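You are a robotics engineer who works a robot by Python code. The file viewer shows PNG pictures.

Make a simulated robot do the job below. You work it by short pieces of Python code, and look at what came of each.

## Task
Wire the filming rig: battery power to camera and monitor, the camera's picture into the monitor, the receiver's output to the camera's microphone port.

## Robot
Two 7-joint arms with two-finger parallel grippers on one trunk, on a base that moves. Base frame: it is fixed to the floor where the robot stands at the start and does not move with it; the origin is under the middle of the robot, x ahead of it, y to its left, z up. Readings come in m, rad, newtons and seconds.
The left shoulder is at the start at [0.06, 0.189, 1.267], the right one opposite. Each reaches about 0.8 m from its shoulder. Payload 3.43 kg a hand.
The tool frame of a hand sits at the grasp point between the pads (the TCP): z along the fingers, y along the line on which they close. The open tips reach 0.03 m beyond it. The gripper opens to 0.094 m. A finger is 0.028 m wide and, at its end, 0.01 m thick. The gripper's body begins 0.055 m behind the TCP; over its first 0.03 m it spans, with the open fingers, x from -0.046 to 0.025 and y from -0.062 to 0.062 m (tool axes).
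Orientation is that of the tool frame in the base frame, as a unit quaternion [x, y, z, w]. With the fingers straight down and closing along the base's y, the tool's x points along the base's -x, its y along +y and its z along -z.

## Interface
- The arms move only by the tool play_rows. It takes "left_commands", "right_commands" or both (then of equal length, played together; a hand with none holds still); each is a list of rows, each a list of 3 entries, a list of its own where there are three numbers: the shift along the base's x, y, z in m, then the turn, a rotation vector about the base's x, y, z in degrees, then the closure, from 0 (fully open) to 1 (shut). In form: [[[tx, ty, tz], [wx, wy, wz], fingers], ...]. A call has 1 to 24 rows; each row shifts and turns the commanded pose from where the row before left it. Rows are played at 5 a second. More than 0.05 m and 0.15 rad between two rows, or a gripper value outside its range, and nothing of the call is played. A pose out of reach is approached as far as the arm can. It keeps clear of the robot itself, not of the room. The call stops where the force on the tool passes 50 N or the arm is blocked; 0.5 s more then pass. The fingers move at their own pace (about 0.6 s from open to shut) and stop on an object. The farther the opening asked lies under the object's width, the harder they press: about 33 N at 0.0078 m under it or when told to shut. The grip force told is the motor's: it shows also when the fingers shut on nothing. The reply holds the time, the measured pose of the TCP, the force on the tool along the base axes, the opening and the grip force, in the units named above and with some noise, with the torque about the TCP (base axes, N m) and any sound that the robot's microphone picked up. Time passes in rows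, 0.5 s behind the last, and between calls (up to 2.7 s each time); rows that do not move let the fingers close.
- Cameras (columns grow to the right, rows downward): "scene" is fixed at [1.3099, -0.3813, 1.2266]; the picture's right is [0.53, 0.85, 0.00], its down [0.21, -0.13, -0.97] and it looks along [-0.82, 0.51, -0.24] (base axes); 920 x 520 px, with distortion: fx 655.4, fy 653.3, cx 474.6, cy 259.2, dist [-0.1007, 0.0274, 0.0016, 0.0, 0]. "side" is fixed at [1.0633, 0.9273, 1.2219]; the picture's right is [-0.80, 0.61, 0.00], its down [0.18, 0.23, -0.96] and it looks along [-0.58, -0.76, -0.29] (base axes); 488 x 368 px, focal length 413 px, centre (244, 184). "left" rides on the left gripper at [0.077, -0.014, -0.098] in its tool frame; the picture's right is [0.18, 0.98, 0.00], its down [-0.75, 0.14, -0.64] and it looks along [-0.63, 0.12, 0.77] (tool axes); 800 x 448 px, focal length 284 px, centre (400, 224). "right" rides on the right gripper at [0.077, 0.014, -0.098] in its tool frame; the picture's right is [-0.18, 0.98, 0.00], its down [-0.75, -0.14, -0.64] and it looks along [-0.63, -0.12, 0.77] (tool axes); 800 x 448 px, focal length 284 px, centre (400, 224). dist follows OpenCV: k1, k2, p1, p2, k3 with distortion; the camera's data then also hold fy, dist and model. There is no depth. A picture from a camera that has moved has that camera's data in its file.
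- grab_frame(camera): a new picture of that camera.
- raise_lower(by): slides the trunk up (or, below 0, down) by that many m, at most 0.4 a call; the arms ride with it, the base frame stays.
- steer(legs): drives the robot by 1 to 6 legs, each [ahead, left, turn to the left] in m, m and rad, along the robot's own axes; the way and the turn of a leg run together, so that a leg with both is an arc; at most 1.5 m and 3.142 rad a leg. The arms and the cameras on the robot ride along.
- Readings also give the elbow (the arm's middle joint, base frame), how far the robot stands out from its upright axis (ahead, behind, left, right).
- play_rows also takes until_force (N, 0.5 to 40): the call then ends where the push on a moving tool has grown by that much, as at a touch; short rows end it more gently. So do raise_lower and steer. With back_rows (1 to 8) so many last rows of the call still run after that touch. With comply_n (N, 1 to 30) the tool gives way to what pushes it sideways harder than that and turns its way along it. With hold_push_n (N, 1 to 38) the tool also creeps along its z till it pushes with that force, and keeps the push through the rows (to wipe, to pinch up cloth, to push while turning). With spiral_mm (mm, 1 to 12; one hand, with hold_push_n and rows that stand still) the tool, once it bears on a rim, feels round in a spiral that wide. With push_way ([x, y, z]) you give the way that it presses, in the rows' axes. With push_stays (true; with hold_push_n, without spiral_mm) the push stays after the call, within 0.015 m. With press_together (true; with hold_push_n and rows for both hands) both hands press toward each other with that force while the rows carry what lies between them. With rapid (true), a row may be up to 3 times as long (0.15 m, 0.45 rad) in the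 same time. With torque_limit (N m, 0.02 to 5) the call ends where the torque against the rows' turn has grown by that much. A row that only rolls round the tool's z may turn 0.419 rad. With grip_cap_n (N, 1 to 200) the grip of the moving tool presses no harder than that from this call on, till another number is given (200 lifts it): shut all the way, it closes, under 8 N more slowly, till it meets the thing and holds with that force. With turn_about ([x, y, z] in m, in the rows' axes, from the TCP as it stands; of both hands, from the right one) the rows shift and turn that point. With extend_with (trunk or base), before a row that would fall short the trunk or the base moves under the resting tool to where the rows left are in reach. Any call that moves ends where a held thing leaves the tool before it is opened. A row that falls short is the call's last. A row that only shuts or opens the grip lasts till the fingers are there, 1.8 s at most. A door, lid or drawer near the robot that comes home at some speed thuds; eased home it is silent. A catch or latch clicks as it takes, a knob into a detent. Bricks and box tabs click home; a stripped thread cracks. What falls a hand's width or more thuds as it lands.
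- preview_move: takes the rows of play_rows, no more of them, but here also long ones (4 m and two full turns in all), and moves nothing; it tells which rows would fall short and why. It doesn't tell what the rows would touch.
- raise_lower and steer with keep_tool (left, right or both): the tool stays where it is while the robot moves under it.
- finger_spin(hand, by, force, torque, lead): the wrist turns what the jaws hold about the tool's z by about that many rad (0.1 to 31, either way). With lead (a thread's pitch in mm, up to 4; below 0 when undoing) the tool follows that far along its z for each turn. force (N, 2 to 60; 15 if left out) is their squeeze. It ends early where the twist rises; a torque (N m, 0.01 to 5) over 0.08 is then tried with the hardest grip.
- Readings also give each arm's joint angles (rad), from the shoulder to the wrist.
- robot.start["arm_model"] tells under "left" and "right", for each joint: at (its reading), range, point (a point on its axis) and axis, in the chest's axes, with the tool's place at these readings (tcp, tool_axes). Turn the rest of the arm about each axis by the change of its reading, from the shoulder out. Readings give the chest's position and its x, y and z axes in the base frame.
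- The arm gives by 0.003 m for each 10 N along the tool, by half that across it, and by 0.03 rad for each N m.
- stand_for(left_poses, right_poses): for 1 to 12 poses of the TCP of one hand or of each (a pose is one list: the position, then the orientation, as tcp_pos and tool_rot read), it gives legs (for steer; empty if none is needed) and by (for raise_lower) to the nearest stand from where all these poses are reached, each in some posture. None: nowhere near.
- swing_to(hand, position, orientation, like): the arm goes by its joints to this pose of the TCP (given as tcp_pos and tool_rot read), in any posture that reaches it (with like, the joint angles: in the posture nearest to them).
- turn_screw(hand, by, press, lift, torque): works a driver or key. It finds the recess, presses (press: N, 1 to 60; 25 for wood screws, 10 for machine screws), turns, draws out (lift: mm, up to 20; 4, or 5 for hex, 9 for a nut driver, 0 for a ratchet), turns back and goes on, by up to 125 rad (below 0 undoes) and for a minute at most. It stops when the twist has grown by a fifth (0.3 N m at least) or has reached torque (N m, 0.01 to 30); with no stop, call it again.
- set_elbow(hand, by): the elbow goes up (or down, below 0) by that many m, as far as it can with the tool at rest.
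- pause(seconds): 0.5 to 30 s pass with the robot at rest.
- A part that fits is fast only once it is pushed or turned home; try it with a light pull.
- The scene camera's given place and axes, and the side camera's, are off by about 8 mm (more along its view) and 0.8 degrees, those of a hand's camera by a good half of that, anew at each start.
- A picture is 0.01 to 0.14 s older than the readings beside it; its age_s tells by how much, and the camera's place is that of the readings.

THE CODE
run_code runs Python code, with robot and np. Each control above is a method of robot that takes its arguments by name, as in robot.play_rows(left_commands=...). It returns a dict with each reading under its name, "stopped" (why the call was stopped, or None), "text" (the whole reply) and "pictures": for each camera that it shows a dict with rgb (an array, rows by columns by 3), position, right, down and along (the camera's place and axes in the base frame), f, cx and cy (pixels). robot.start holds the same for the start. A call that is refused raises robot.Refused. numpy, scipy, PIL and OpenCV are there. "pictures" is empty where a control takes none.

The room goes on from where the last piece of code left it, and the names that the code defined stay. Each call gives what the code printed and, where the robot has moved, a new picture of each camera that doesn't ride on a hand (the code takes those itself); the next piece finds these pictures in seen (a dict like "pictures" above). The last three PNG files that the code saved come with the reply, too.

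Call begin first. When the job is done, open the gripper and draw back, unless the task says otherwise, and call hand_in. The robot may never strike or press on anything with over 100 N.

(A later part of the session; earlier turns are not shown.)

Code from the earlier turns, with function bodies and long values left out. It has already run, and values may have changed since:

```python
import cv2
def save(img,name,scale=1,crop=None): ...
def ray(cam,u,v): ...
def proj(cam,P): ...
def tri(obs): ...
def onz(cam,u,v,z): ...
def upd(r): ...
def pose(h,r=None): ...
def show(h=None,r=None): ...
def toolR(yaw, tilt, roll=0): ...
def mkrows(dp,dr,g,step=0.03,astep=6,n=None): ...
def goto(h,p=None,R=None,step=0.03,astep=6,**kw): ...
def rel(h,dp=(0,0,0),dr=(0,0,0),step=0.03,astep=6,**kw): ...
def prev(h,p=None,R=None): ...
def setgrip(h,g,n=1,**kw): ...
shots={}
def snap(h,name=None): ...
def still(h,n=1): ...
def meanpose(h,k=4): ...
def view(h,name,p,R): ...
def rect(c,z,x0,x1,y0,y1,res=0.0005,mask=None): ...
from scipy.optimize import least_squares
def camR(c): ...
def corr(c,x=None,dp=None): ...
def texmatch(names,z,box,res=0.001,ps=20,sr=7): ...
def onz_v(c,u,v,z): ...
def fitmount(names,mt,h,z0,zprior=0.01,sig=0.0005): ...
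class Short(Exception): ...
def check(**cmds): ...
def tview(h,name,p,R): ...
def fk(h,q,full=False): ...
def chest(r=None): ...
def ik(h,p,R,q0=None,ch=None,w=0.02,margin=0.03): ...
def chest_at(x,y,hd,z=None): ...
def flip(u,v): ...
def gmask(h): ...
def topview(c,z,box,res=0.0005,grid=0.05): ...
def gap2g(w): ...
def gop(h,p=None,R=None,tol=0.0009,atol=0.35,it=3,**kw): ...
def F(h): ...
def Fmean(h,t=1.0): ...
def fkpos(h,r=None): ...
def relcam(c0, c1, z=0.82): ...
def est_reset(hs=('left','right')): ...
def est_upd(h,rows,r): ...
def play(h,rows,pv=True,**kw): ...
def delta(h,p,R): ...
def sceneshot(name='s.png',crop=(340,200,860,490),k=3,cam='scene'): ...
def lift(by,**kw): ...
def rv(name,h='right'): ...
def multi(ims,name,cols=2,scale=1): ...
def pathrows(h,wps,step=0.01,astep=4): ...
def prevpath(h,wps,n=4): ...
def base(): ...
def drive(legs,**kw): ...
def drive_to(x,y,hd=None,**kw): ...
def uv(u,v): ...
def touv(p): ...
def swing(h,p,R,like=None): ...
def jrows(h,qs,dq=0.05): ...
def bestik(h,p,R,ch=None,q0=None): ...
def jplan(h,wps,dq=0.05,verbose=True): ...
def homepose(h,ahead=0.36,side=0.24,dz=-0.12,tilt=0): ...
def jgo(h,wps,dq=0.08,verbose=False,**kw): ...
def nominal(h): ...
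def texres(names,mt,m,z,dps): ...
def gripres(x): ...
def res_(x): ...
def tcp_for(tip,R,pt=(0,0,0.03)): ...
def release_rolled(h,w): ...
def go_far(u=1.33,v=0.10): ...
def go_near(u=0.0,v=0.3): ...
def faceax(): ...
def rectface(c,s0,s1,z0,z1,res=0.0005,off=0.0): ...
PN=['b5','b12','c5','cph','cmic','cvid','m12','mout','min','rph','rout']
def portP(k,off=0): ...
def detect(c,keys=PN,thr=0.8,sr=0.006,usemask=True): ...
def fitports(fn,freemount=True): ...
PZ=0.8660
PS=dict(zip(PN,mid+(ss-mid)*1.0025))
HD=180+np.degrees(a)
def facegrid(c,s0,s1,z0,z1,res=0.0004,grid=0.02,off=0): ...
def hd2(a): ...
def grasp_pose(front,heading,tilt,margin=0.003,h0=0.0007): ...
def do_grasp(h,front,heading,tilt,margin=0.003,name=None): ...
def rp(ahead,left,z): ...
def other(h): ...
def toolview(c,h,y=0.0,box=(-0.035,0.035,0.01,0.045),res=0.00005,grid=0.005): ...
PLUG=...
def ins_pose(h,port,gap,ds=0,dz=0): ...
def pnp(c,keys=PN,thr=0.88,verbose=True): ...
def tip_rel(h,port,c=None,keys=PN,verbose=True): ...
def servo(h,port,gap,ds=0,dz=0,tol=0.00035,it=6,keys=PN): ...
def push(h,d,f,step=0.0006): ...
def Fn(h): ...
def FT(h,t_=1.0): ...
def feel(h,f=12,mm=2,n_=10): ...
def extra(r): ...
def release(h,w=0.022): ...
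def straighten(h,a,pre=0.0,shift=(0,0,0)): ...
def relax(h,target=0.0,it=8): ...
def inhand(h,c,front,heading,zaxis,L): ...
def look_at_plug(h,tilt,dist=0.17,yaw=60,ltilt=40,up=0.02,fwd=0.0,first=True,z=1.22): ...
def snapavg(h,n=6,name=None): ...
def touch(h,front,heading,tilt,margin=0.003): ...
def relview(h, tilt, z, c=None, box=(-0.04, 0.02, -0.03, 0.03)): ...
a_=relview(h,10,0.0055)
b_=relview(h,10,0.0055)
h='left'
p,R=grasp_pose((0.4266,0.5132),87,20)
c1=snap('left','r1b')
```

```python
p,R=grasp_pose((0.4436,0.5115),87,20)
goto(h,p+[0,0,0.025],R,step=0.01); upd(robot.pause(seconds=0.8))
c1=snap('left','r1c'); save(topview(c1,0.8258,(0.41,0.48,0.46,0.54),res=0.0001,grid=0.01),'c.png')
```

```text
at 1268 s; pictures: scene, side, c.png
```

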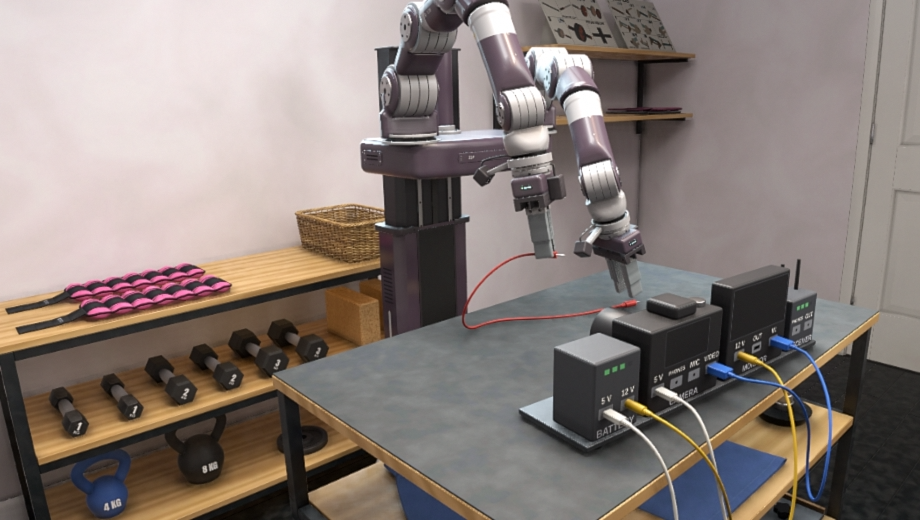

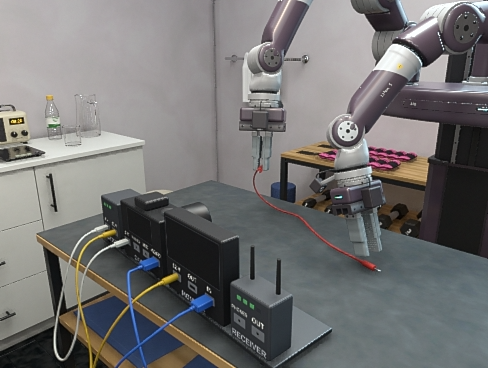

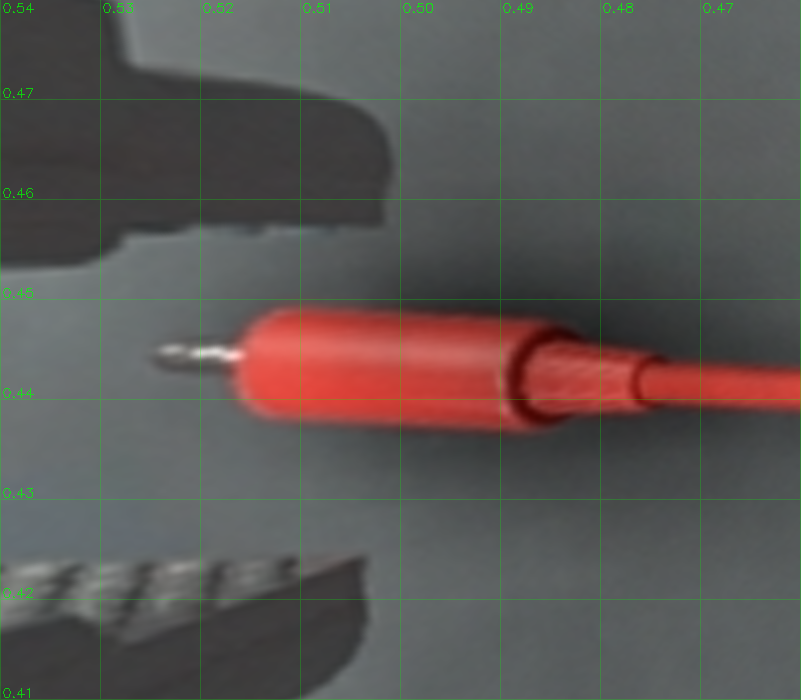

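```python
print(touch(h,(0.4436,0.5112),87.2,20)); save(relview(h,20,0.0055),'a.png')
```

```text
STOPPED: stopped in row 13 (left hand): the force on the tool changed by as much as was asked; the commanded pose now lies on the row's line, as far along as the tool got
left p [0.4434 0.4857 0.8533] q [-0.677  0.715  0.118  0.126] F [0.1, 0.7, 1.7] T [0.01, 0.01, 0.0] gap 0.0258 gf 0.1 j [-0.585, 1.377, 0.194, 0.887, -0.442, 0.852, 2.231]
planned [0.4423 0.4848 0.854 ]
F [0.2 0.4 0.7]
stopped in row 13 (left hand): the force on the tool changed by as much as was asked; the commanded pose now lies on the row's line, as far along as the tool got
at 1273 s; pictures: scene, side, a.png
```

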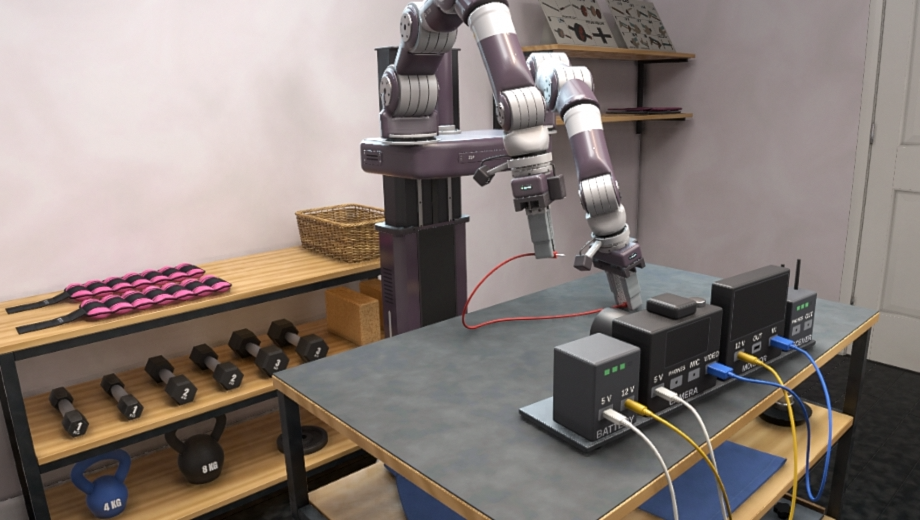

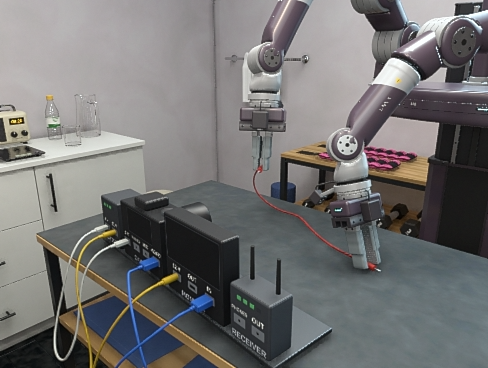

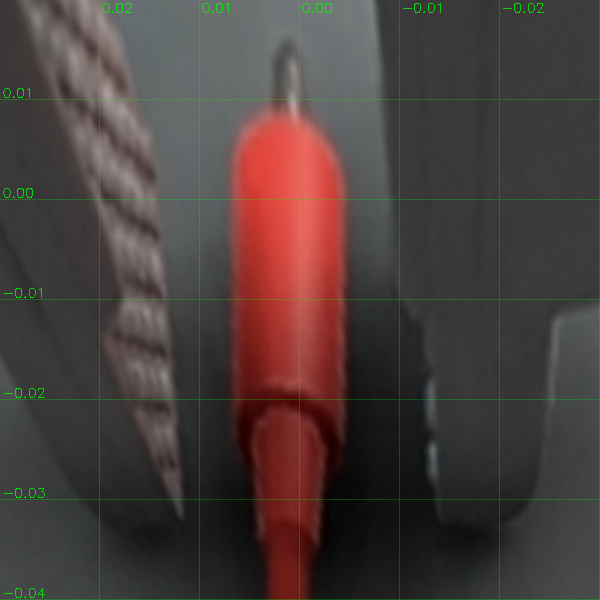

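```python
setgrip(h,1.0); print('F',Fmean(h,0.6)); show(h); a_=relview(h,20,0.0055)
rel(h,[0,0,0.02],step=0.004); b_=relview(h,20,0.0055); multi([a_,b_],'a.png',2,1)
lift(0.12)
jgo('left',[(np.array([0.42,0.58,1.12]),toolR(55,18)),(rp(0.45,0.17,1.22),toolR(11,15))],dq=0.06)
jgo('right',[(rp(0.45,-0.20,1.22),toolR(11,10))],dq=0.06)
c=look_at_plug('left',20); save(c['rgb'],'c.png'); shots['rl']=c
save(toolview(c,'left',box=(-0.04,0.035,0.005,0.05),res=0.00007),'b.png')
```

```text
F [-0.1 -0.5  0.2]
left p [0.4438 0.4854 0.8533] q [-0.677  0.715  0.119  0.126] F [-0.1, -0.5, 0.2] T [0.03, 0.02, 0.02] gap 0.0096 gf 32.8 j [-0.585, 1.381, 0.19, 0.881, -0.44, 0.857, 2.229]
q [-0.24  0.38  0.94  1.03  1.1   0.55 -1.72] 0.0 0.0
28 rows; min [0.4242 0.312  1.1884] max [0.4775 0.5494 1.2179]
camera in tool frame [-0.001  -0.1625  0.0107]
at 1305 s; pictures: scene, side, a.png, c.png, b.png
```

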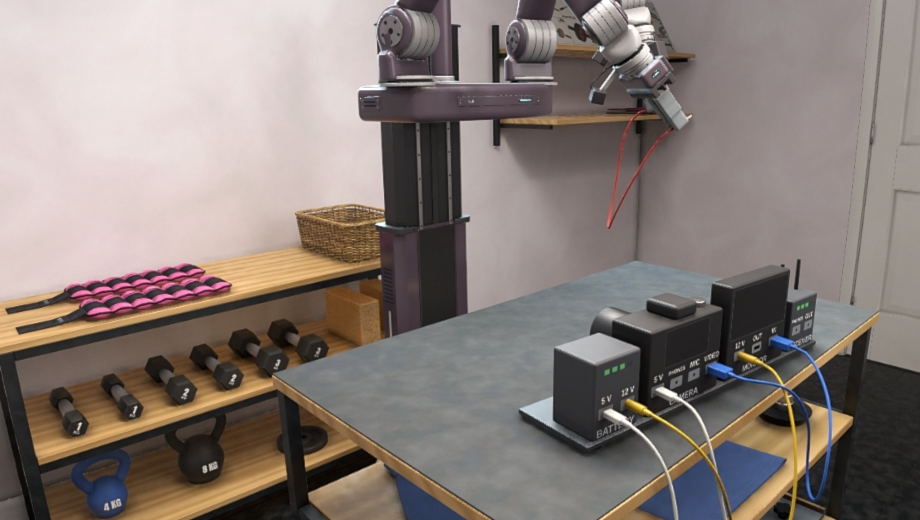

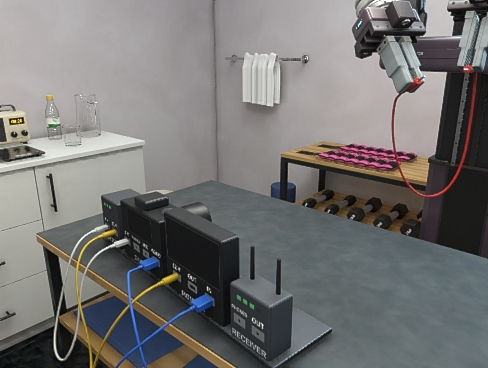

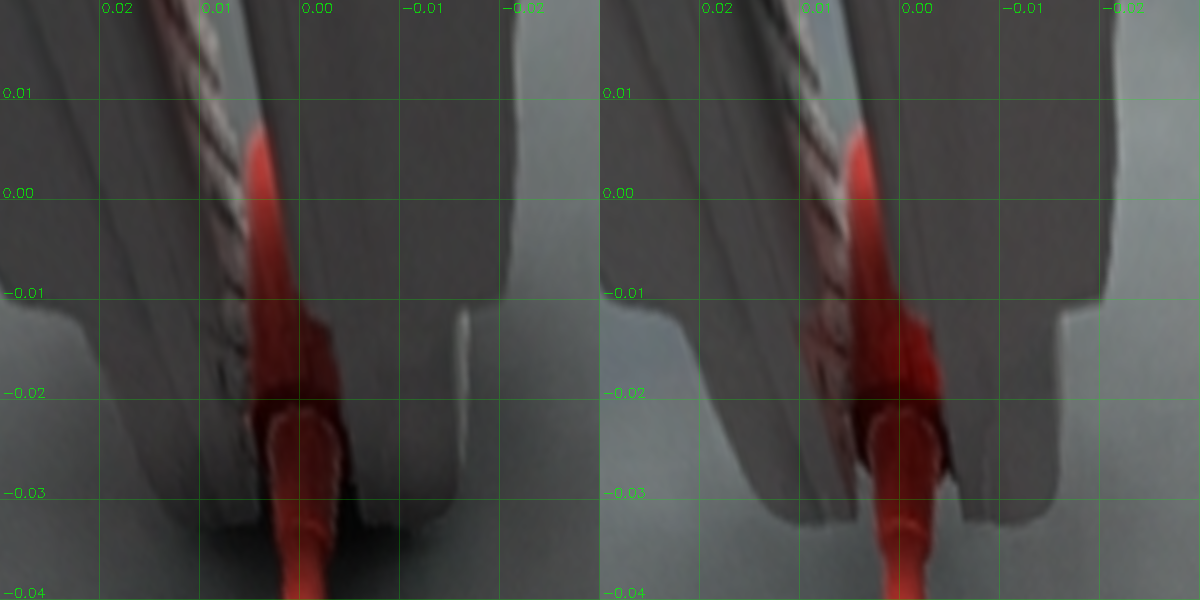

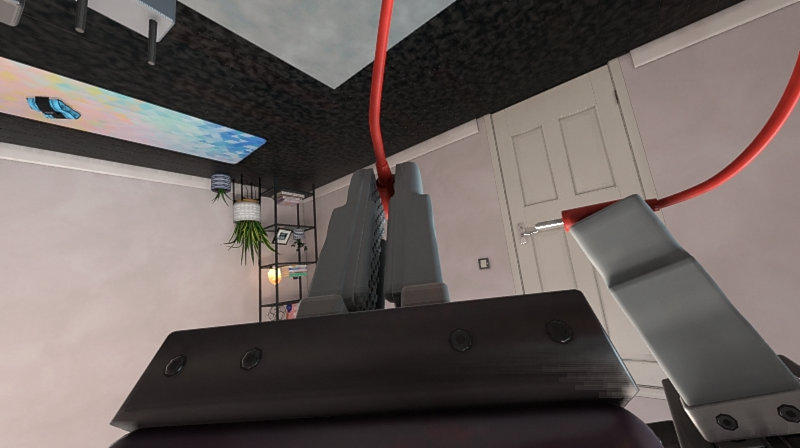

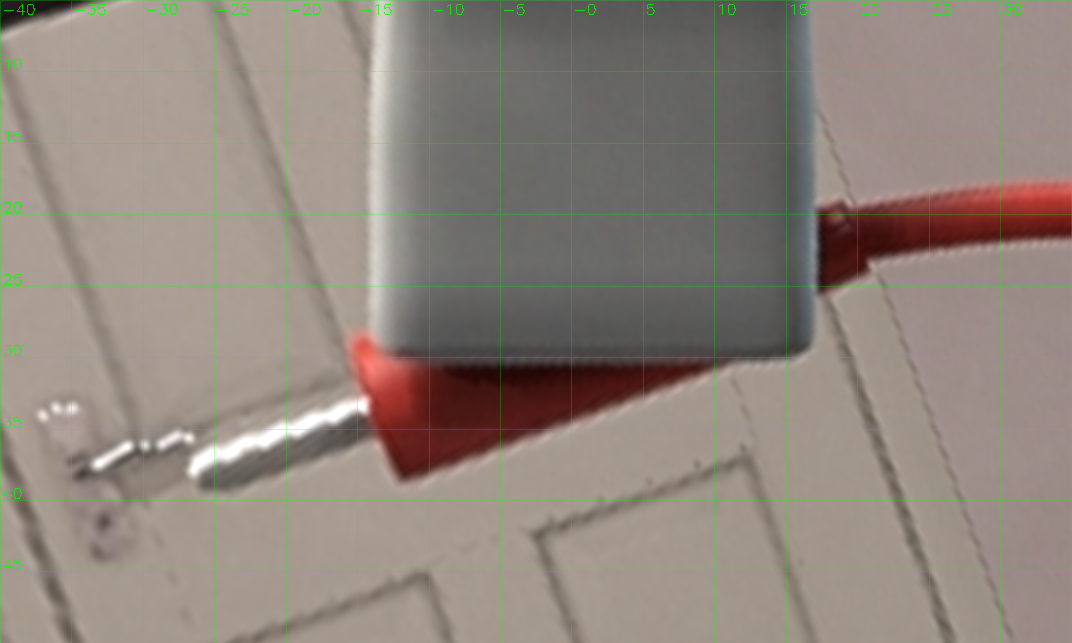

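```python
PLUG['left']=dict(tip=np.array([-0.0283,0,0.0392]),tilt=20.3,L=0.014)
jgo('right',[(rp(0.45,-0.22,1.22),toolR(11,10))],dq=0.06)
jgo('left',[(rp(0.45,0.20,1.22),toolR(11,15))],dq=0.06)
c=look_at_plug('right',10); save(c['rgb'],'c.png'); shots['rr']=c
save(toolview(c,'right',box=(-0.04,0.035,0.005,0.05),res=0.00007),'b.png')
```

```text
q [-0.24  0.36  0.98  1.02  1.13  0.54 -1.73] 0.0 0.0
28 rows; min [0.349  0.4915 1.1866] max [0.484  0.6921 1.2182]
camera in tool frame [-0.0042  0.1686  0.0034]
at 1326 s; pictures: scene, side, c.png, b.png
```

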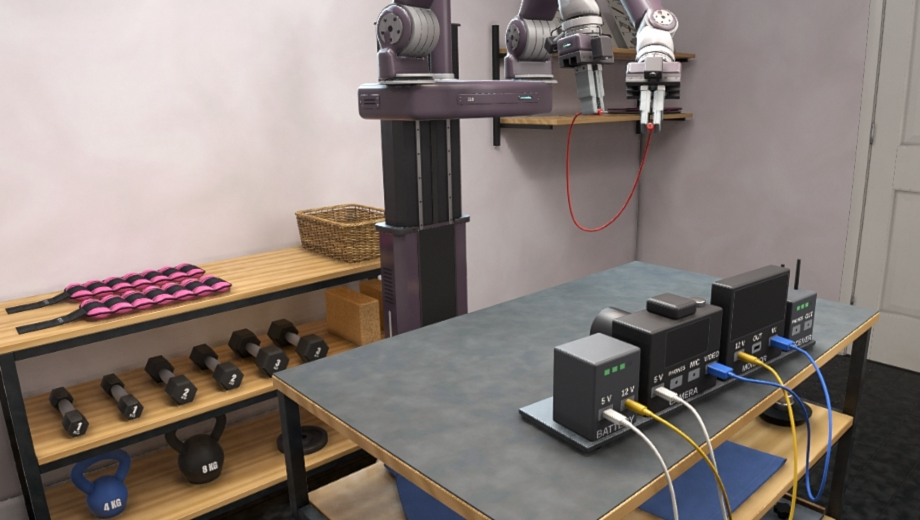

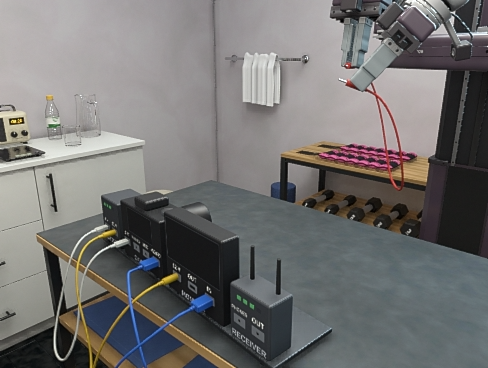

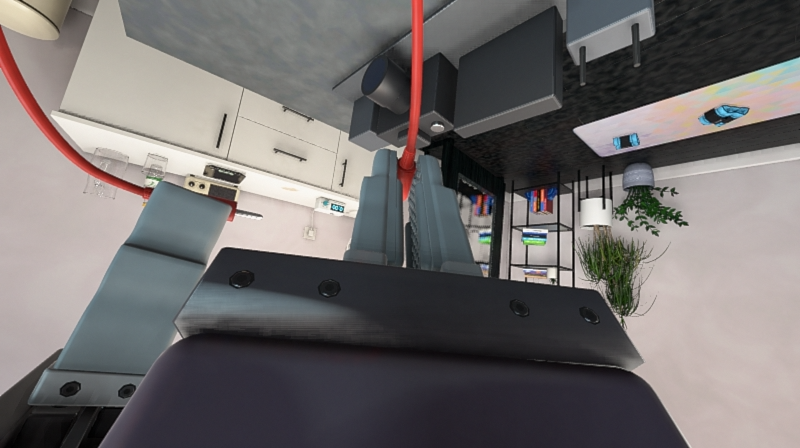

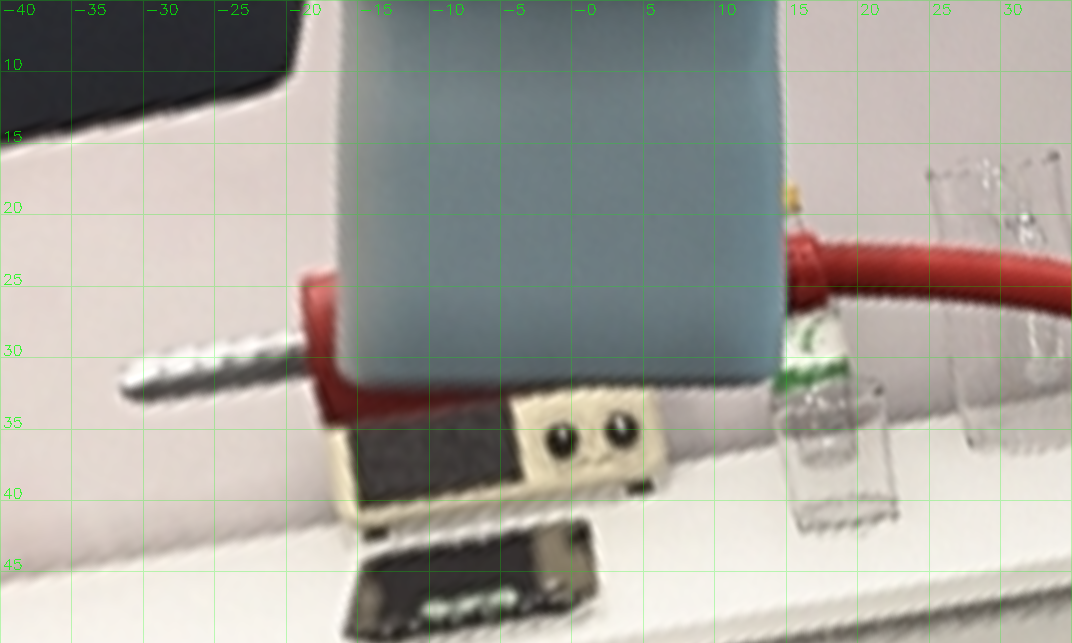

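```python
PLUG['right']=dict(tip=np.array([-0.0306,0,0.0314]),tilt=9.6,L=0.014)
jgo('left',[(rp(0.42,0.18,1.25),toolR(11,15))],dq=0.06)
jgo('right',[(rp(0.42,-0.18,1.25),toolR(11,10))],dq=0.06)
lift(0.03)
go_far(1.40,0.23)
r=drive_to(1.465,0.506,HD-360); print(r['stopped'])
lift(1.14-chest()[0][2])
jgo('right',[(np.array([0.96,0.58,1.02]),toolR(HD,10))],dq=0.05)
h='left'; port='cmic'; R=ins_pose(h,port,0.04)[1]
jgo(h,[(ins_pose(h,port,0.07,dz=0.08)[0],R),(ins_pose(h,port,0.04,dz=0.035)[0],R)],dq=0.04,verbose=True)
upd(robot.pause(seconds=0.6)); show(h)
e,a,c=tip_rel(h,port); save(c['rgb'],'a.png')
```

```text
base [-0.1192  0.4011  0.193 ] stands [0.45, 0.264, 0.26, 0.261]
base [-0.2767  1.2397  0.187 ] stands [0.455, 0.265, 0.255, 0.261]
base [-0.0941  1.284  -1.387 ] stands [0.455, 0.26, 0.258, 0.256]
base [ 1.0697  1.52   -2.964 ] stands [0.455, 0.254, 0.256, 0.256]
base [ 1.3416  0.4907 -2.938 ] stands [0.455, 0.249, 0.256, 0.264]
base [ 1.4658  0.5127 -3.068 ] stands [0.451, 0.253, 0.255, 0.258]
None
q [ 0.01  0.66  0.22  1.54  0.01  0.37 -0.01] 0.0 0.0
q [ 0.01  0.83  0.2   1.38  0.01  0.37 -0.01] 0.0 0.0
19 rows; min [0.8708 0.2716 0.9266] max [1.0467 0.2982 1.0304]
left p [0.8738 0.273  0.9273] q [ 0.984  0.035 -0.174  0.004] F [-0.2, 0.8, -0.5] T [0.01, 0.0, 0.0] gap 0.0096 gf 32.8 j [0.01, 0.806, 0.237, 1.375, 0.012, 0.37, -0.023]
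few ports dict_keys(['mout'])
tip (gap,side,up) mm: by reading [40.5  0.4 35.5] by picture [40.48  0.38 35.51] angles [ 0.07 -0.16 -0.12]
at 1379 s; pictures: scene, side, a.png
```

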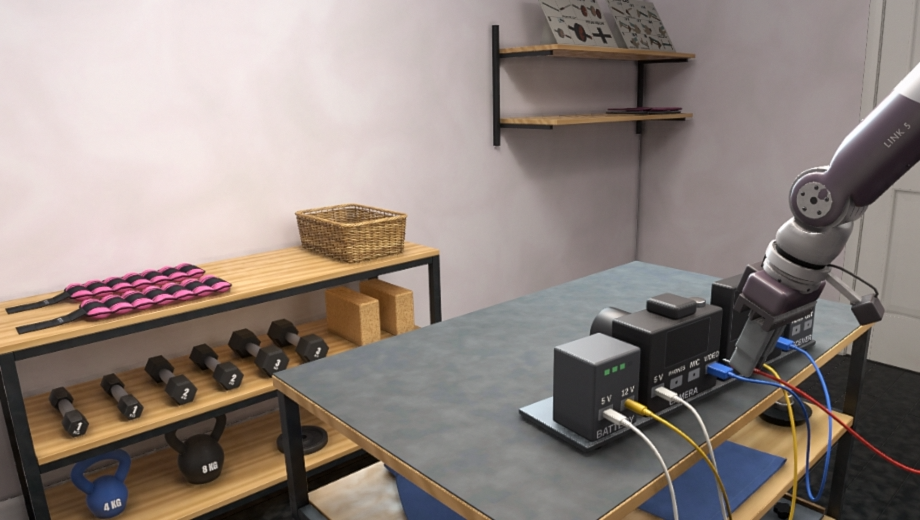

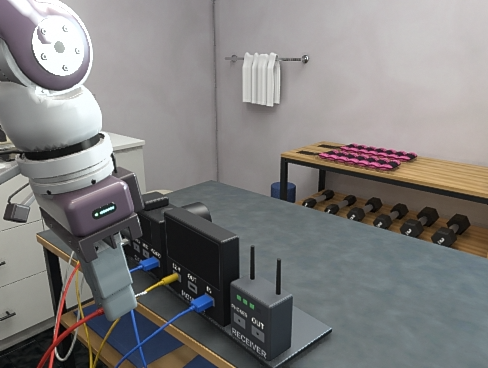

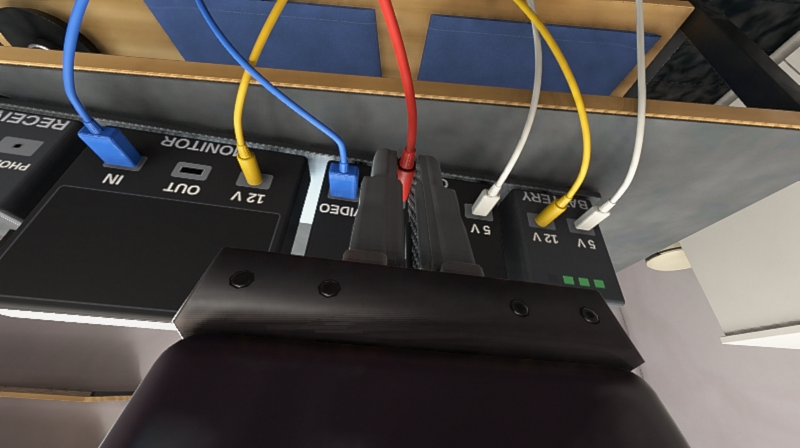

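```python
print(PS,PZ); print(list(shots))
for k,c_ in shots.items():
    try:
        if 'hand' in c_ and c_['position'][0]>0.82:
            D=detect(c_,PN,0.88); print(k,c_['hand'],np.round(c_['position'],3),list(D))
    except Exception as ex: print(k,ex)
```

```text
{'b5': np.float64(-0.17529014765524842), 'b12': np.float64(-0.13832736247078614), 'c5': np.float64(-0.08222492852011361), 'cph': np.float64(-0.04525885173269893), 'cmic': np.float64(-0.008265480182980331), 'cvid': np.float64(0.0287240713051106), 'm12': np.float64(0.0962996778531128), 'mout': np.float64(0.14124055699507376), 'min': np.float64(0.18622383074312032), 'rph': np.float64(0.2547254505771109), 'rout': np.float64(0.2916488097329584)} 0.866
['s1', 's2', 'L1', 'L2', 'L3', 'L4', 'L5', 'L6', 'L7', 'L8', 'L9', 'L10', 'L11', 'R1', 'R2', 'R3', 'R4', 'R7', 'R8', 'R11', 'P0', 'P1', 'P2', 'P3', 'P4', 'R12', 'R13', 'R14', 'R15', 'R16', 'R17', 'R18', 'R19', 'b1a', 'touchL', 'w_a', 'w_b', 'F1', 'G1', 'F2', 'F3', 'F5', 'F6', 'F7', 'G2', 'G3', 'G4', 'G5', 'G6', 'G7', 'w_c', 'w_d', 'gw2', 'w_e', 'w_f', 'gw1', 'ml1', 'ml2', 'chk1', 'chk2', 'y_a', 'gy2', 'y_b', 'y1a', 'y1b', 'y1g', 'b2a', 'b2b', 'b1b', 'b2c', 'b1c', 'br', 'bl', 'r2a', 'r1a', 'r1b', 'r1c', 'rl', 'rr']
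F1 left [1.045 0.182 0.976] ['b5', 'b12', 'c5', 'cvid', 'm12', 'mout']
G1 right [1.026 0.473 0.978] ['c5', 'cph', 'cmic', 'cvid', 'min', 'rph']
F2 left [0.964 0.148 0.981] ['b5', 'b12', 'cph', 'cmic', 'cvid']
F3 left [0.958 0.187 0.998] ['b5', 'c5', 'cph', 'cmic', 'mout', 'min', 'rph', 'rout']
F5 left [0.956 0.26  0.957] ['b5', 'b12', 'c5', 'cvid']
F6 left [0.964 0.301 0.976] ['b5', 'cph', 'cmic', 'cvid', 'mout', 'min']
F7 left [0.991 0.162 1.064] ['b5', 'b12', 'cvid', 'm12', 'mout']
G2 right [0.941 0.549 0.981] ['m12', 'mout', 'rph', 'rout']
G3 right [0.936 0.497 0.995] ['b12', 'c5', 'cph', 'cmic', 'mout', 'min', 'rout']
G4 right [0.945 0.421 1.051] ['c5', 'cph', 'cmic', 'mout', 'min']
G5 right [0.952 0.407 0.958] ['min', 'rph']
G6 right [0.957 0.353 0.977] ['c5', 'cph', 'm12', 'rph', 'rout']
G7 right [0.973 0.491 1.065] ['cph', 'cmic', 'cvid', 'min', 'rph', 'rout']
ml1 right [1.047 0.367 1.093] ['b5', 'b12', 'c5', 'cph', 'cmic']
ml2 right [1.017 0.354 1.135] ['b5', 'b12', 'c5', 'cph', 'cmic', 'cvid']
chk1 left [0.944 0.031 0.995] ['b12', 'mout', 'min', 'rph', 'rout']
chk2 right [0.938 0.269 1.003] ['b12', 'cph', 'cvid', 'm12']
at 1379 s; pictures: none, as the robot has not moved
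```

```python
def facepic(c,s0,s1,z0,z1,res=0.0002):
    d=pnp(c,PN,verbose=True); cc=corr(c,None,d); return rectface(cc,s0,s1,z0,z1,res)[0]
ZL=PZ+0.0135
REFS={'b5':'F2','b12':'F2','c5':'F2','cph':'F6','cmic':'F6','cvid':'F6','m12':'F6','mout':'F6','min':'F6','rph':'G3','rout':'G3'}
LAB={}; ims=[]
for k,sn in REFS.items():
    c_=shots[sn]; d=pnp(c_,PN,verbose=False); cc=corr(c_,None,d); res=0.0002
    im=rectface(cc,PS[k]-60*res,PS[k]+60.5*res,ZL-27.5*res,ZL+27*res,res)[0]; LAB[k]=im.astype('f4').mean(2); ims.append(im); print(k,im.shape)
save(np.concatenate(ims[:6],1),'a.png'); save(np.concatenate(ims[6:],1),'b.png')
save(facepic(shots['F6'],-0.2,0.22,0.84,0.90,0.0003),'c.png')
```

```text
b5 (55, 121, 3)
b12 (55, 121, 3)
c5 (55, 121, 3)
cph (55, 121, 3)
cmic (55, 121, 3)
cvid (55, 121, 3)
m12 (55, 121, 3)
mout (55, 121, 3)
min (55, 121, 3)
rph (55, 121, 3)
rout (55, 121, 3)
ports ['b5', 'cph', 'cmic', 'cvid', 'mout', 'min'] res px 0.03 d [0.1 0.1 1.1 0.1 1.  0.2]
at 1379 s; pictures: a.png, b.png, c.png
```

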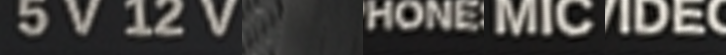

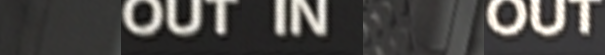

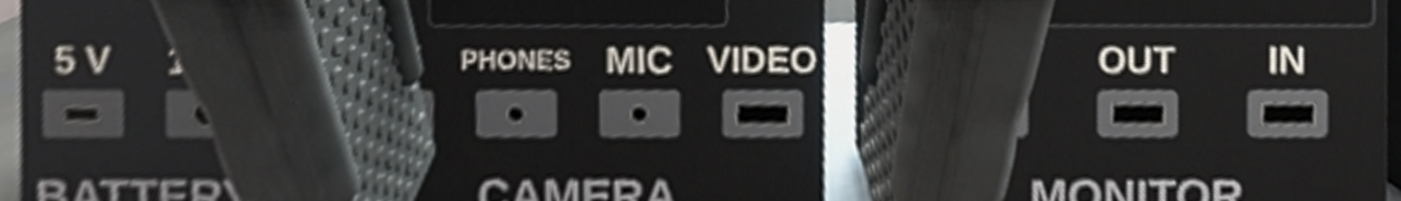

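```python
ZL=PZ+0.0162
REFS={'b5':'F2','b12':'F2','c5':'F3','cvid':'F6','m12':'G2','mout':'F6','min':'F6','rph':'G2','rout':'G2','cph':'F6','cmic':'F6'}
LAB={}; ims=[]
for k,sn in REFS.items():
    c_=shots[sn]; d=pnp(c_,PN,verbose=False); cc=corr(c_,None,d); res=0.0002
    im=rectface(cc,PS[k]-60*res,PS[k]+60.5*res,ZL-32.5*res,ZL+32*res,res)[0]; LAB[k]=im.astype('f4').mean(2); ims.append(im)
save(np.concatenate(ims,1),'a.png')
def detect_lab(c,thr=0.85,sr=0.005):
    out={}; res=0.0002; m_=int(sr/res)
    for k,T in LAB.items():
        im,u,v=rectface(c,PS[k]-(60+m_)*res,PS[k]+(60.5+m_)*res,ZL-(32.5+m_)*res,ZL+(32+m_)*res,res)
        if u.min()<0 or u.max()>c['rgb'].shape[1]-1 or v.min()<0 or v.max()>c['rgb'].shape[0]-1: continue
        m=cv2.matchTemplate(im.astype('f4').mean(2),T,cv2.TM_CCOEFF_NORMED); a,b=np.unravel_index(m.argmax(),m.shape)
        if m[a,b]<thr or a in(0,m.shape[0]-1) or b in(0,m.shape[1]-1): continue
        dy=0.5*(m[a-1,b]-m[a+1,b])/(m[a-1,b]-2*m[a,b]+m[a+1,b]); dx=0.5*(m[a,b-1]-m[a,b+1])/(m[a,b-1]-2*m[a,b]+m[a,b+1])
        xy=(float(b+60+dx),float(a+32+dy))
        out['L'+k]=(np.array([cv2.getRectSubPix(u.astype('f4'),(1,1),xy)[0,0],cv2.getRectSubPix(v.astype('f4'),(1,1),xy)[0,0]])+0.5,float(m[a,b]))
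    return out
pnp0=pnp
def pnp(c,keys=PN,thr=0.88,verbose=True):
    D=detect(c,keys,thr); D.update(detect_lab(c))
    if len(D)<2: print('few ports',D.keys()); return None
    P=np.array([portP(k[1:])+[0,0,ZL-PZ] if k[0]=='L' else portP(k) for k in D]); U=np.array([v[0] for v in D.values()])
    sg=np.array([0.2 if k[0]=='L' else 0.12 for k in D])[:,None]
    f=lambda d: np.r_[((proj(corr(c,None,d),P)-U)/sg).ravel(),d[:3]/0.0012,d[3:]/0.003]
    s=least_squares(f,np.zeros(6),x_scale=1e-3,loss='soft_l1',f_scale=2)
    if verbose: print('marks',list(D),'res px',np.round(np.abs(s.fun[:-6].reshape(-1,2)*sg).max(),2),'d',np.round(s.x*1000,1))
    return s.x
e,a,c=tip_rel(h,port)
```

```text
marks ['mout', 'Lb5', 'Lb12', 'Lc5', 'Lcvid', 'Lm12', 'Lmout', 'Lmin'] res px 0.26 d [ 0.4  0.5  0.1 -1.7 -0.1  0.4]
tip (gap,side,up) mm: by reading [40.5  0.4 35.5] by picture [40.95  0.63 35.62] angles [-0.03 -0.16 -0.1 ]
at 1379 s; pictures: a.png
```

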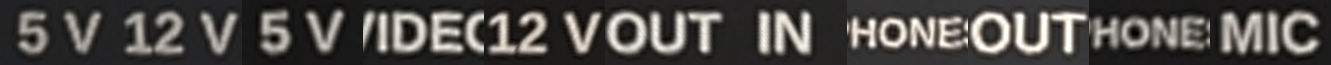

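```python
r=goto(h,*ins_pose(h,port,0.02,dz=0.001),step=0.004,until_force=4); print(r['stopped'])
r=goto(h,*ins_pose(h,port,0.010,dz=0.001),step=0.003,until_force=4); print(r['stopped'])
e,a,c=tip_rel(h,port)
e=servo(h,port,0.0035,dz=0.0013,tol=0.0004)
e,a,c=tip_rel(h,port); save(c['rgb'],'a.png'); print(Fn(h))
r=push(h,0.009,3.5); print(Fn(h)); e,a,c=tip_rel(h,port)
```

```text
None
None
marks ['mout', 'Lb5', 'Lb12', 'Lc5', 'Lcvid', 'Lm12', 'Lmout'] res px 0.37 d [ 0.1  0.2 -0.6 -0.5  0.   1.5]
tip (gap,side,up) mm: by reading [9.6 0.7 3.5] by picture [9.78 0.54 2.91] angles [-0.42  0.01  0.42]
  tip [9.84 0.58 2.96] [-0.42  0.02  0.42]
  tip [ 3.86 -0.48 -0.2 ] [-0.12  0.29  0.39]
  tip [3.31 0.38 2.4 ] [-0.11  0.34  0.42]
  tip [3.59 0.44 1.13] [-0.11  0.3   0.42]
  tip [ 3.36 -0.41  1.85] [-0.11  0.37  0.39]
  tip [ 3.3  -0.4   1.87] [-0.11  0.38  0.41]
marks ['mout', 'Lb5', 'Lb12', 'Lc5', 'Lcvid', 'Lm12', 'Lmout'] res px 0.38 d [ 1.3 -0.5  1.6 -0.4  0.9  0.2]
tip (gap,side,up) mm: by reading [ 2.5  0.2 -1.2] by picture [ 3.63 -0.41  0.56] angles [-0.12  0.41  0.42]
[ 0.3  0.1 -0.4]
STOPPED: stopped in row 13 (left hand): the force on the tool changed by as much as was asked; the commanded pose now lies on the row's line, as far along as the tool got
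[]
[ 1.5 -2.5  1. ]
marks ['mout', 'Lb5', 'Lb12', 'Lc5', 'Lcvid', 'Lm12', 'Lmout'] res px 0.39 d [ 0.5  0.2  1.1 -1.1  1.3  1.7]
tip (gap,side,up) mm: by reading [-3.1  0.2  0.3] by picture [-2.66  0.05  1.58] angles [-0.22  0.23  0.13]
at 1389 s; pictures: scene, side, a.png
```

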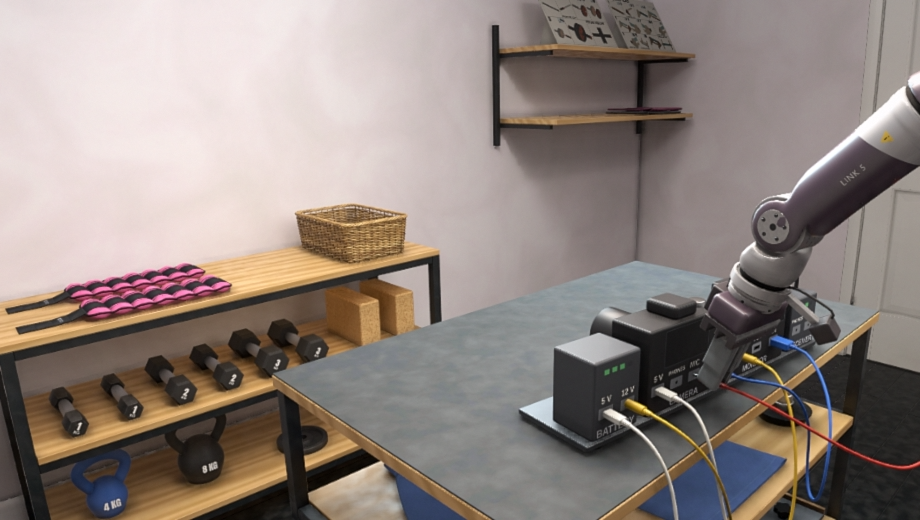

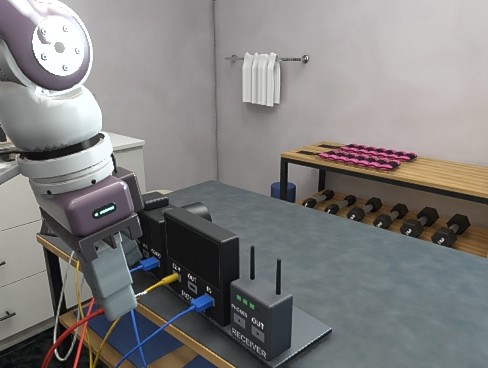

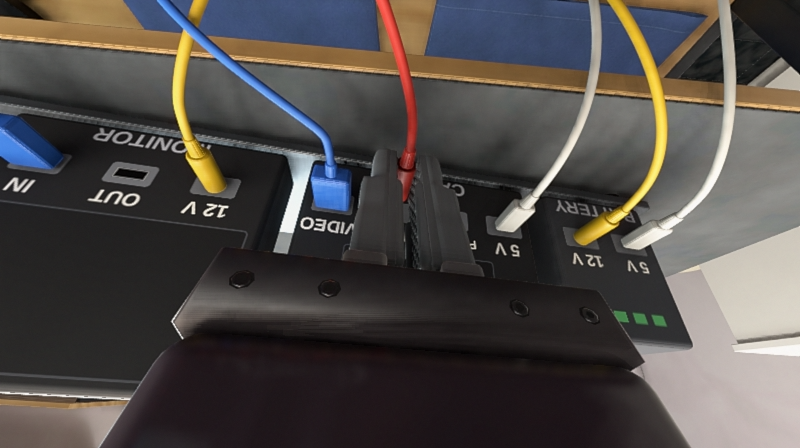

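```python
n_,t_=faceax(); rel(h,-t_*0.0005,step=0.001); upd(robot.pause(seconds=0.5)); print(Fn(h))
r=push(h,0.012,8,step=0.0005); print(extra(r),Fn(h)); e,a,c=tip_rel(h,port)
```

```text
[ 2.2 -2.1  0.2]
STOPPED: stopped in row 20 (left hand): the force on the tool changed by as much as was asked; the commanded pose now lies on the row's line, as far along as the tool got
[]
["stopped in row 20 (left hand): the force on the tool changed by as much as was asked; the commanded pose now lies on the row's line, as far along as the tool got"] [ 2.5 -1.7  3.8]
marks ['mout', 'Lb5', 'Lb12', 'Lc5', 'Lcvid', 'Lm12', 'Lmout'] res px 0.45 d [-0.1  1.5 -0.4 -2.2  0.4  1.2]
tip (gap,side,up) mm: by reading [-8.6 -1.1  1.4] by picture [-8.6   0.08  1.03] angles [-0.24 -0.01  0.29]
at 1395 s; pictures: scene, side
```

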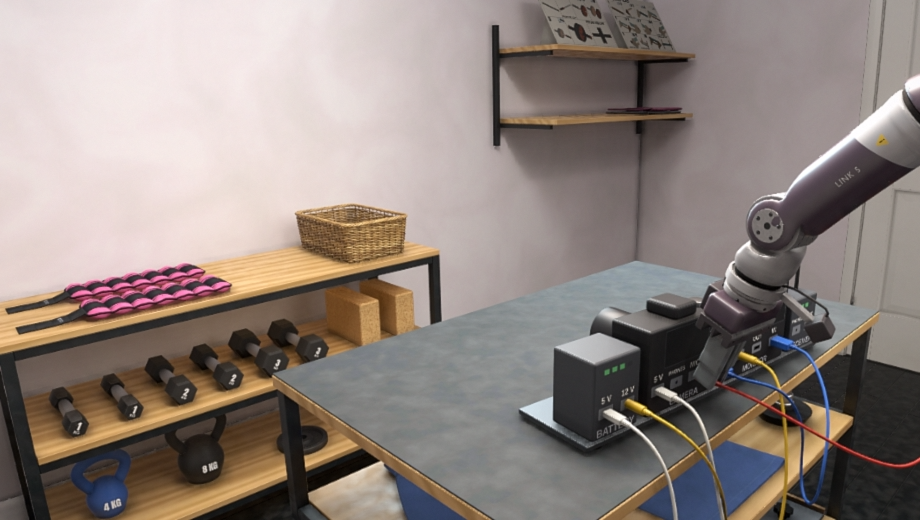

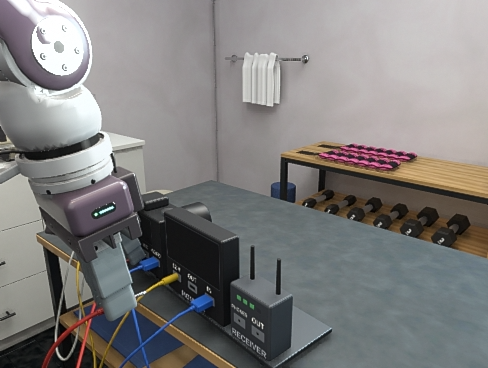

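```python
rel(h,-t_*0.0004+[0,0,0.0008],step=0.001); upd(robot.pause(seconds=0.5)); print(Fn(h))
r=push(h,0.012,13,step=0.0005); print(extra(r),Fn(h)); e,a,c=tip_rel(h,port); save(c['rgb'],'a.png')
```

```text
[ 1.7 -1.1  1.7]
STOPPED: stopped in row 23 (left hand): the force on the tool changed by as much as was asked; the commanded pose now lies on the row's line, as far along as the tool got
[]
['heard: snap', "stopped in row 23 (left hand): the force on the tool changed by as much as was asked; the commanded pose now lies on the row's line, as far along as the tool got"] [ 2.7 -0.5 -0.6]
marks ['mout', 'Lb5', 'Lb12', 'Lc5', 'Lcvid', 'Lm12', 'Lmout'] res px 0.43 d [-0.3  0.2  1.1 -1.   1.7  0.6]
tip (gap,side,up) mm: by reading [-13.2  -0.1  -0.3] by picture [-13.64   0.02   1.07] angles [-0.19 -0.46  0.32]
at 1401 s; pictures: scene, side, a.png
```

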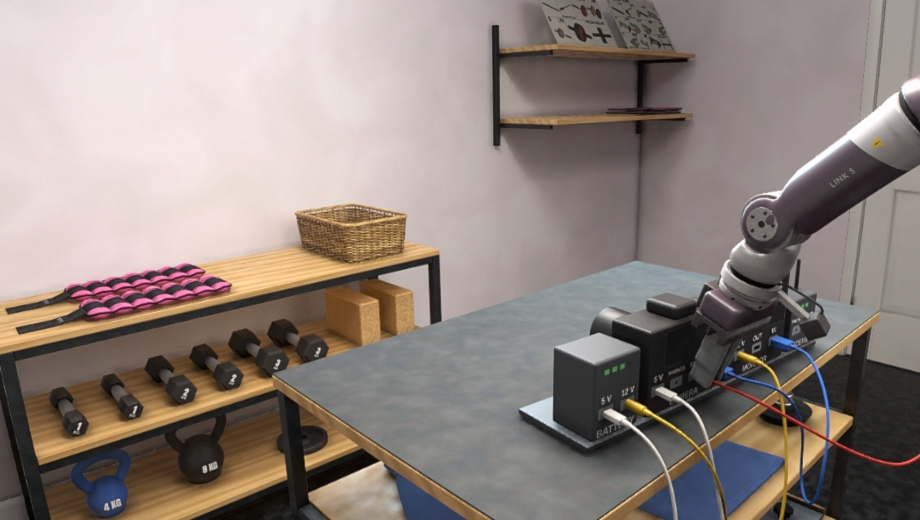

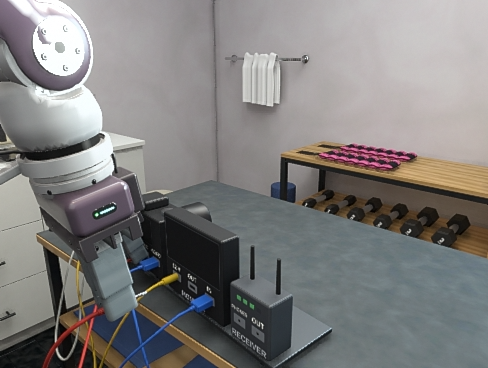

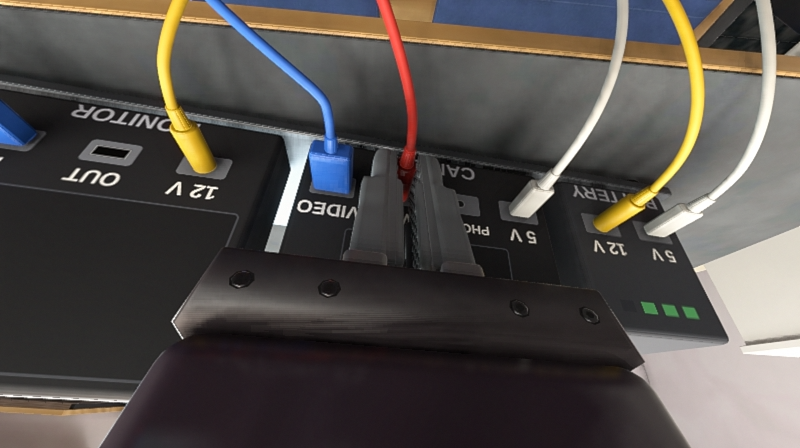

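```python
r=push(h,0.007,9,step=0.0005); print(extra(r),Fn(h)); e,a,c=tip_rel(h,port)
relax(h); e,a,c=tip_rel(h,port)
relax(h,-3); e,a,c=tip_rel(h,port)
relax(h); e,a,c=tip_rel(h,port)
if e[0]<-0.0131: release(h,0.019)
c=snap(h); save(c['rgb'],'a.png')
```

```text
STOPPED: stopped in row 11 (left hand): the force on the tool changed by as much as was asked; the commanded pose now lies on the row's line, as far along as the tool got
[]
["stopped in row 11 (left hand): the force on the tool changed by as much as was asked; the commanded pose now lies on the row's line, as far along as the tool got"] [ 2.8 -1.7  0.4]
marks ['mout', 'Lb5', 'Lb12', 'Lc5', 'Lcvid', 'Lm12', 'Lmout'] res px 0.42 d [-0.   1.4  0.9 -0.3  1.3  1.2]
tip (gap,side,up) mm: by reading [-13.6  -1.2  -0. ] by picture [-13.63  -0.01   1.1 ] angles [-0.18 -0.32  0.59]
relaxed [-0.6 -0.4 -1.2] 3
marks ['mout', 'Lb5', 'Lb12', 'Lc5', 'Lcvid', 'Lm12', 'Lmout'] res px 0.41 d [ 0.5  0.4  1.2 -0.5  1.1  1.4]
tip (gap,side,up) mm: by reading [-14.1  -0.1  -0.2] by picture [-13.59   0.01   1.19] angles [-0.29  0.25  0.1 ]
relaxed [-1.9 -0.3  0.3] 5
marks ['mout', 'Lb5', 'Lb12', 'Lc5', 'Lcvid', 'Lm12', 'Lmout'] res px 0.41 d [ 1.  -0.5  0.3  0.5  0.7  1.4]
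tip (gap,side,up) mm: by reading [-14.4   0.7   0.8] by picture [-13.54  -0.02   1.2 ] angles [-0.28  0.31  0.11]
relaxed [-0.9 -0.3 -0.3] 2
marks ['mout', 'Lb5', 'Lb12', 'Lc5', 'Lcvid', 'Lm12', 'Lmout'] res px 0.41 d [ 1.  -0.5  0.3  0.4  0.6  1.4]
tip (gap,side,up) mm: by reading [-14.4   0.7   0.8] by picture [-13.54  -0.03   1.2 ] angles [-0.29  0.31  0.12]
[] [-0.8 -0.2 -0.2] 0.0185
[]
[]
at 1419 s; pictures: scene, side, a.png
```

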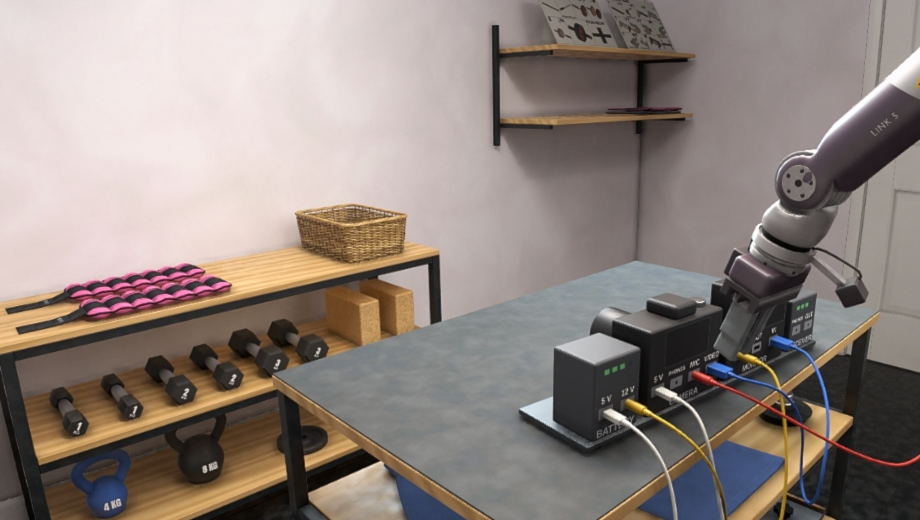

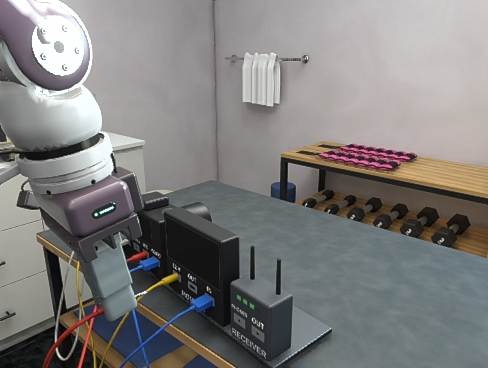

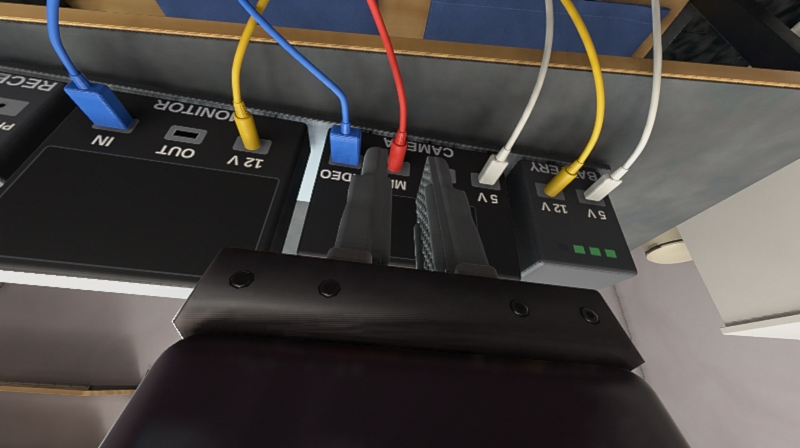

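```python
jgo('left',[(np.array([1.02,0.26,1.06]),toolR(HD,10))],dq=0.05)
r=drive_to(1.42,0.427,HD-360,keep_tool='right'); print(r['stopped'])
h='right'; port='rout'; R=ins_pose(h,port,0.04)[1]
jgo(h,[(ins_pose(h,port,0.08,dz=0.06)[0],R),(ins_pose(h,port,0.04,dz=0.01)[0],R)],dq=0.04,verbose=True)
upd(robot.pause(seconds=0.6)); show(h)
e,a,c=tip_rel(h,port); save(c['rgb'],'a.png')
```

```text
base [ 1.42    0.4275 -3.068 ] stands [0.497, 0.264, 0.266, 0.254]
None
q [ 0.    0.6   0.27  1.61  0.    0.49 -0.01] 0.0 0.0
q [ 0.    0.82  0.24  1.41  0.    0.5  -0.01] 0.0 0.0
15 rows; min [0.8457 0.5714 0.901 ] max [0.9514 0.5789 1.0134]
right p [0.847  0.5722 0.9001] q [ 0.996  0.037 -0.084  0.004] F [-0.8, 0.2, -1.3] T [-0.01, 0.01, -0.04] gap 0.0095 gf 32.8 j [0.0, 0.81, 0.267, 1.401, 0.003, 0.494, -0.005]
marks ['mout', 'rph', 'Lm12', 'Lmout', 'Lmin', 'Lrph'] res px 0.23 d [-0.5 -0.2 -0.1  2.1  1.5 -2. ]
tip (gap,side,up) mm: by reading [41.1  1.3  9.6] by picture [40.45  1.66  9.73] angles [ 0.07 -0.01 -0.1 ]
at 1430 s; pictures: scene, side, a.png
```

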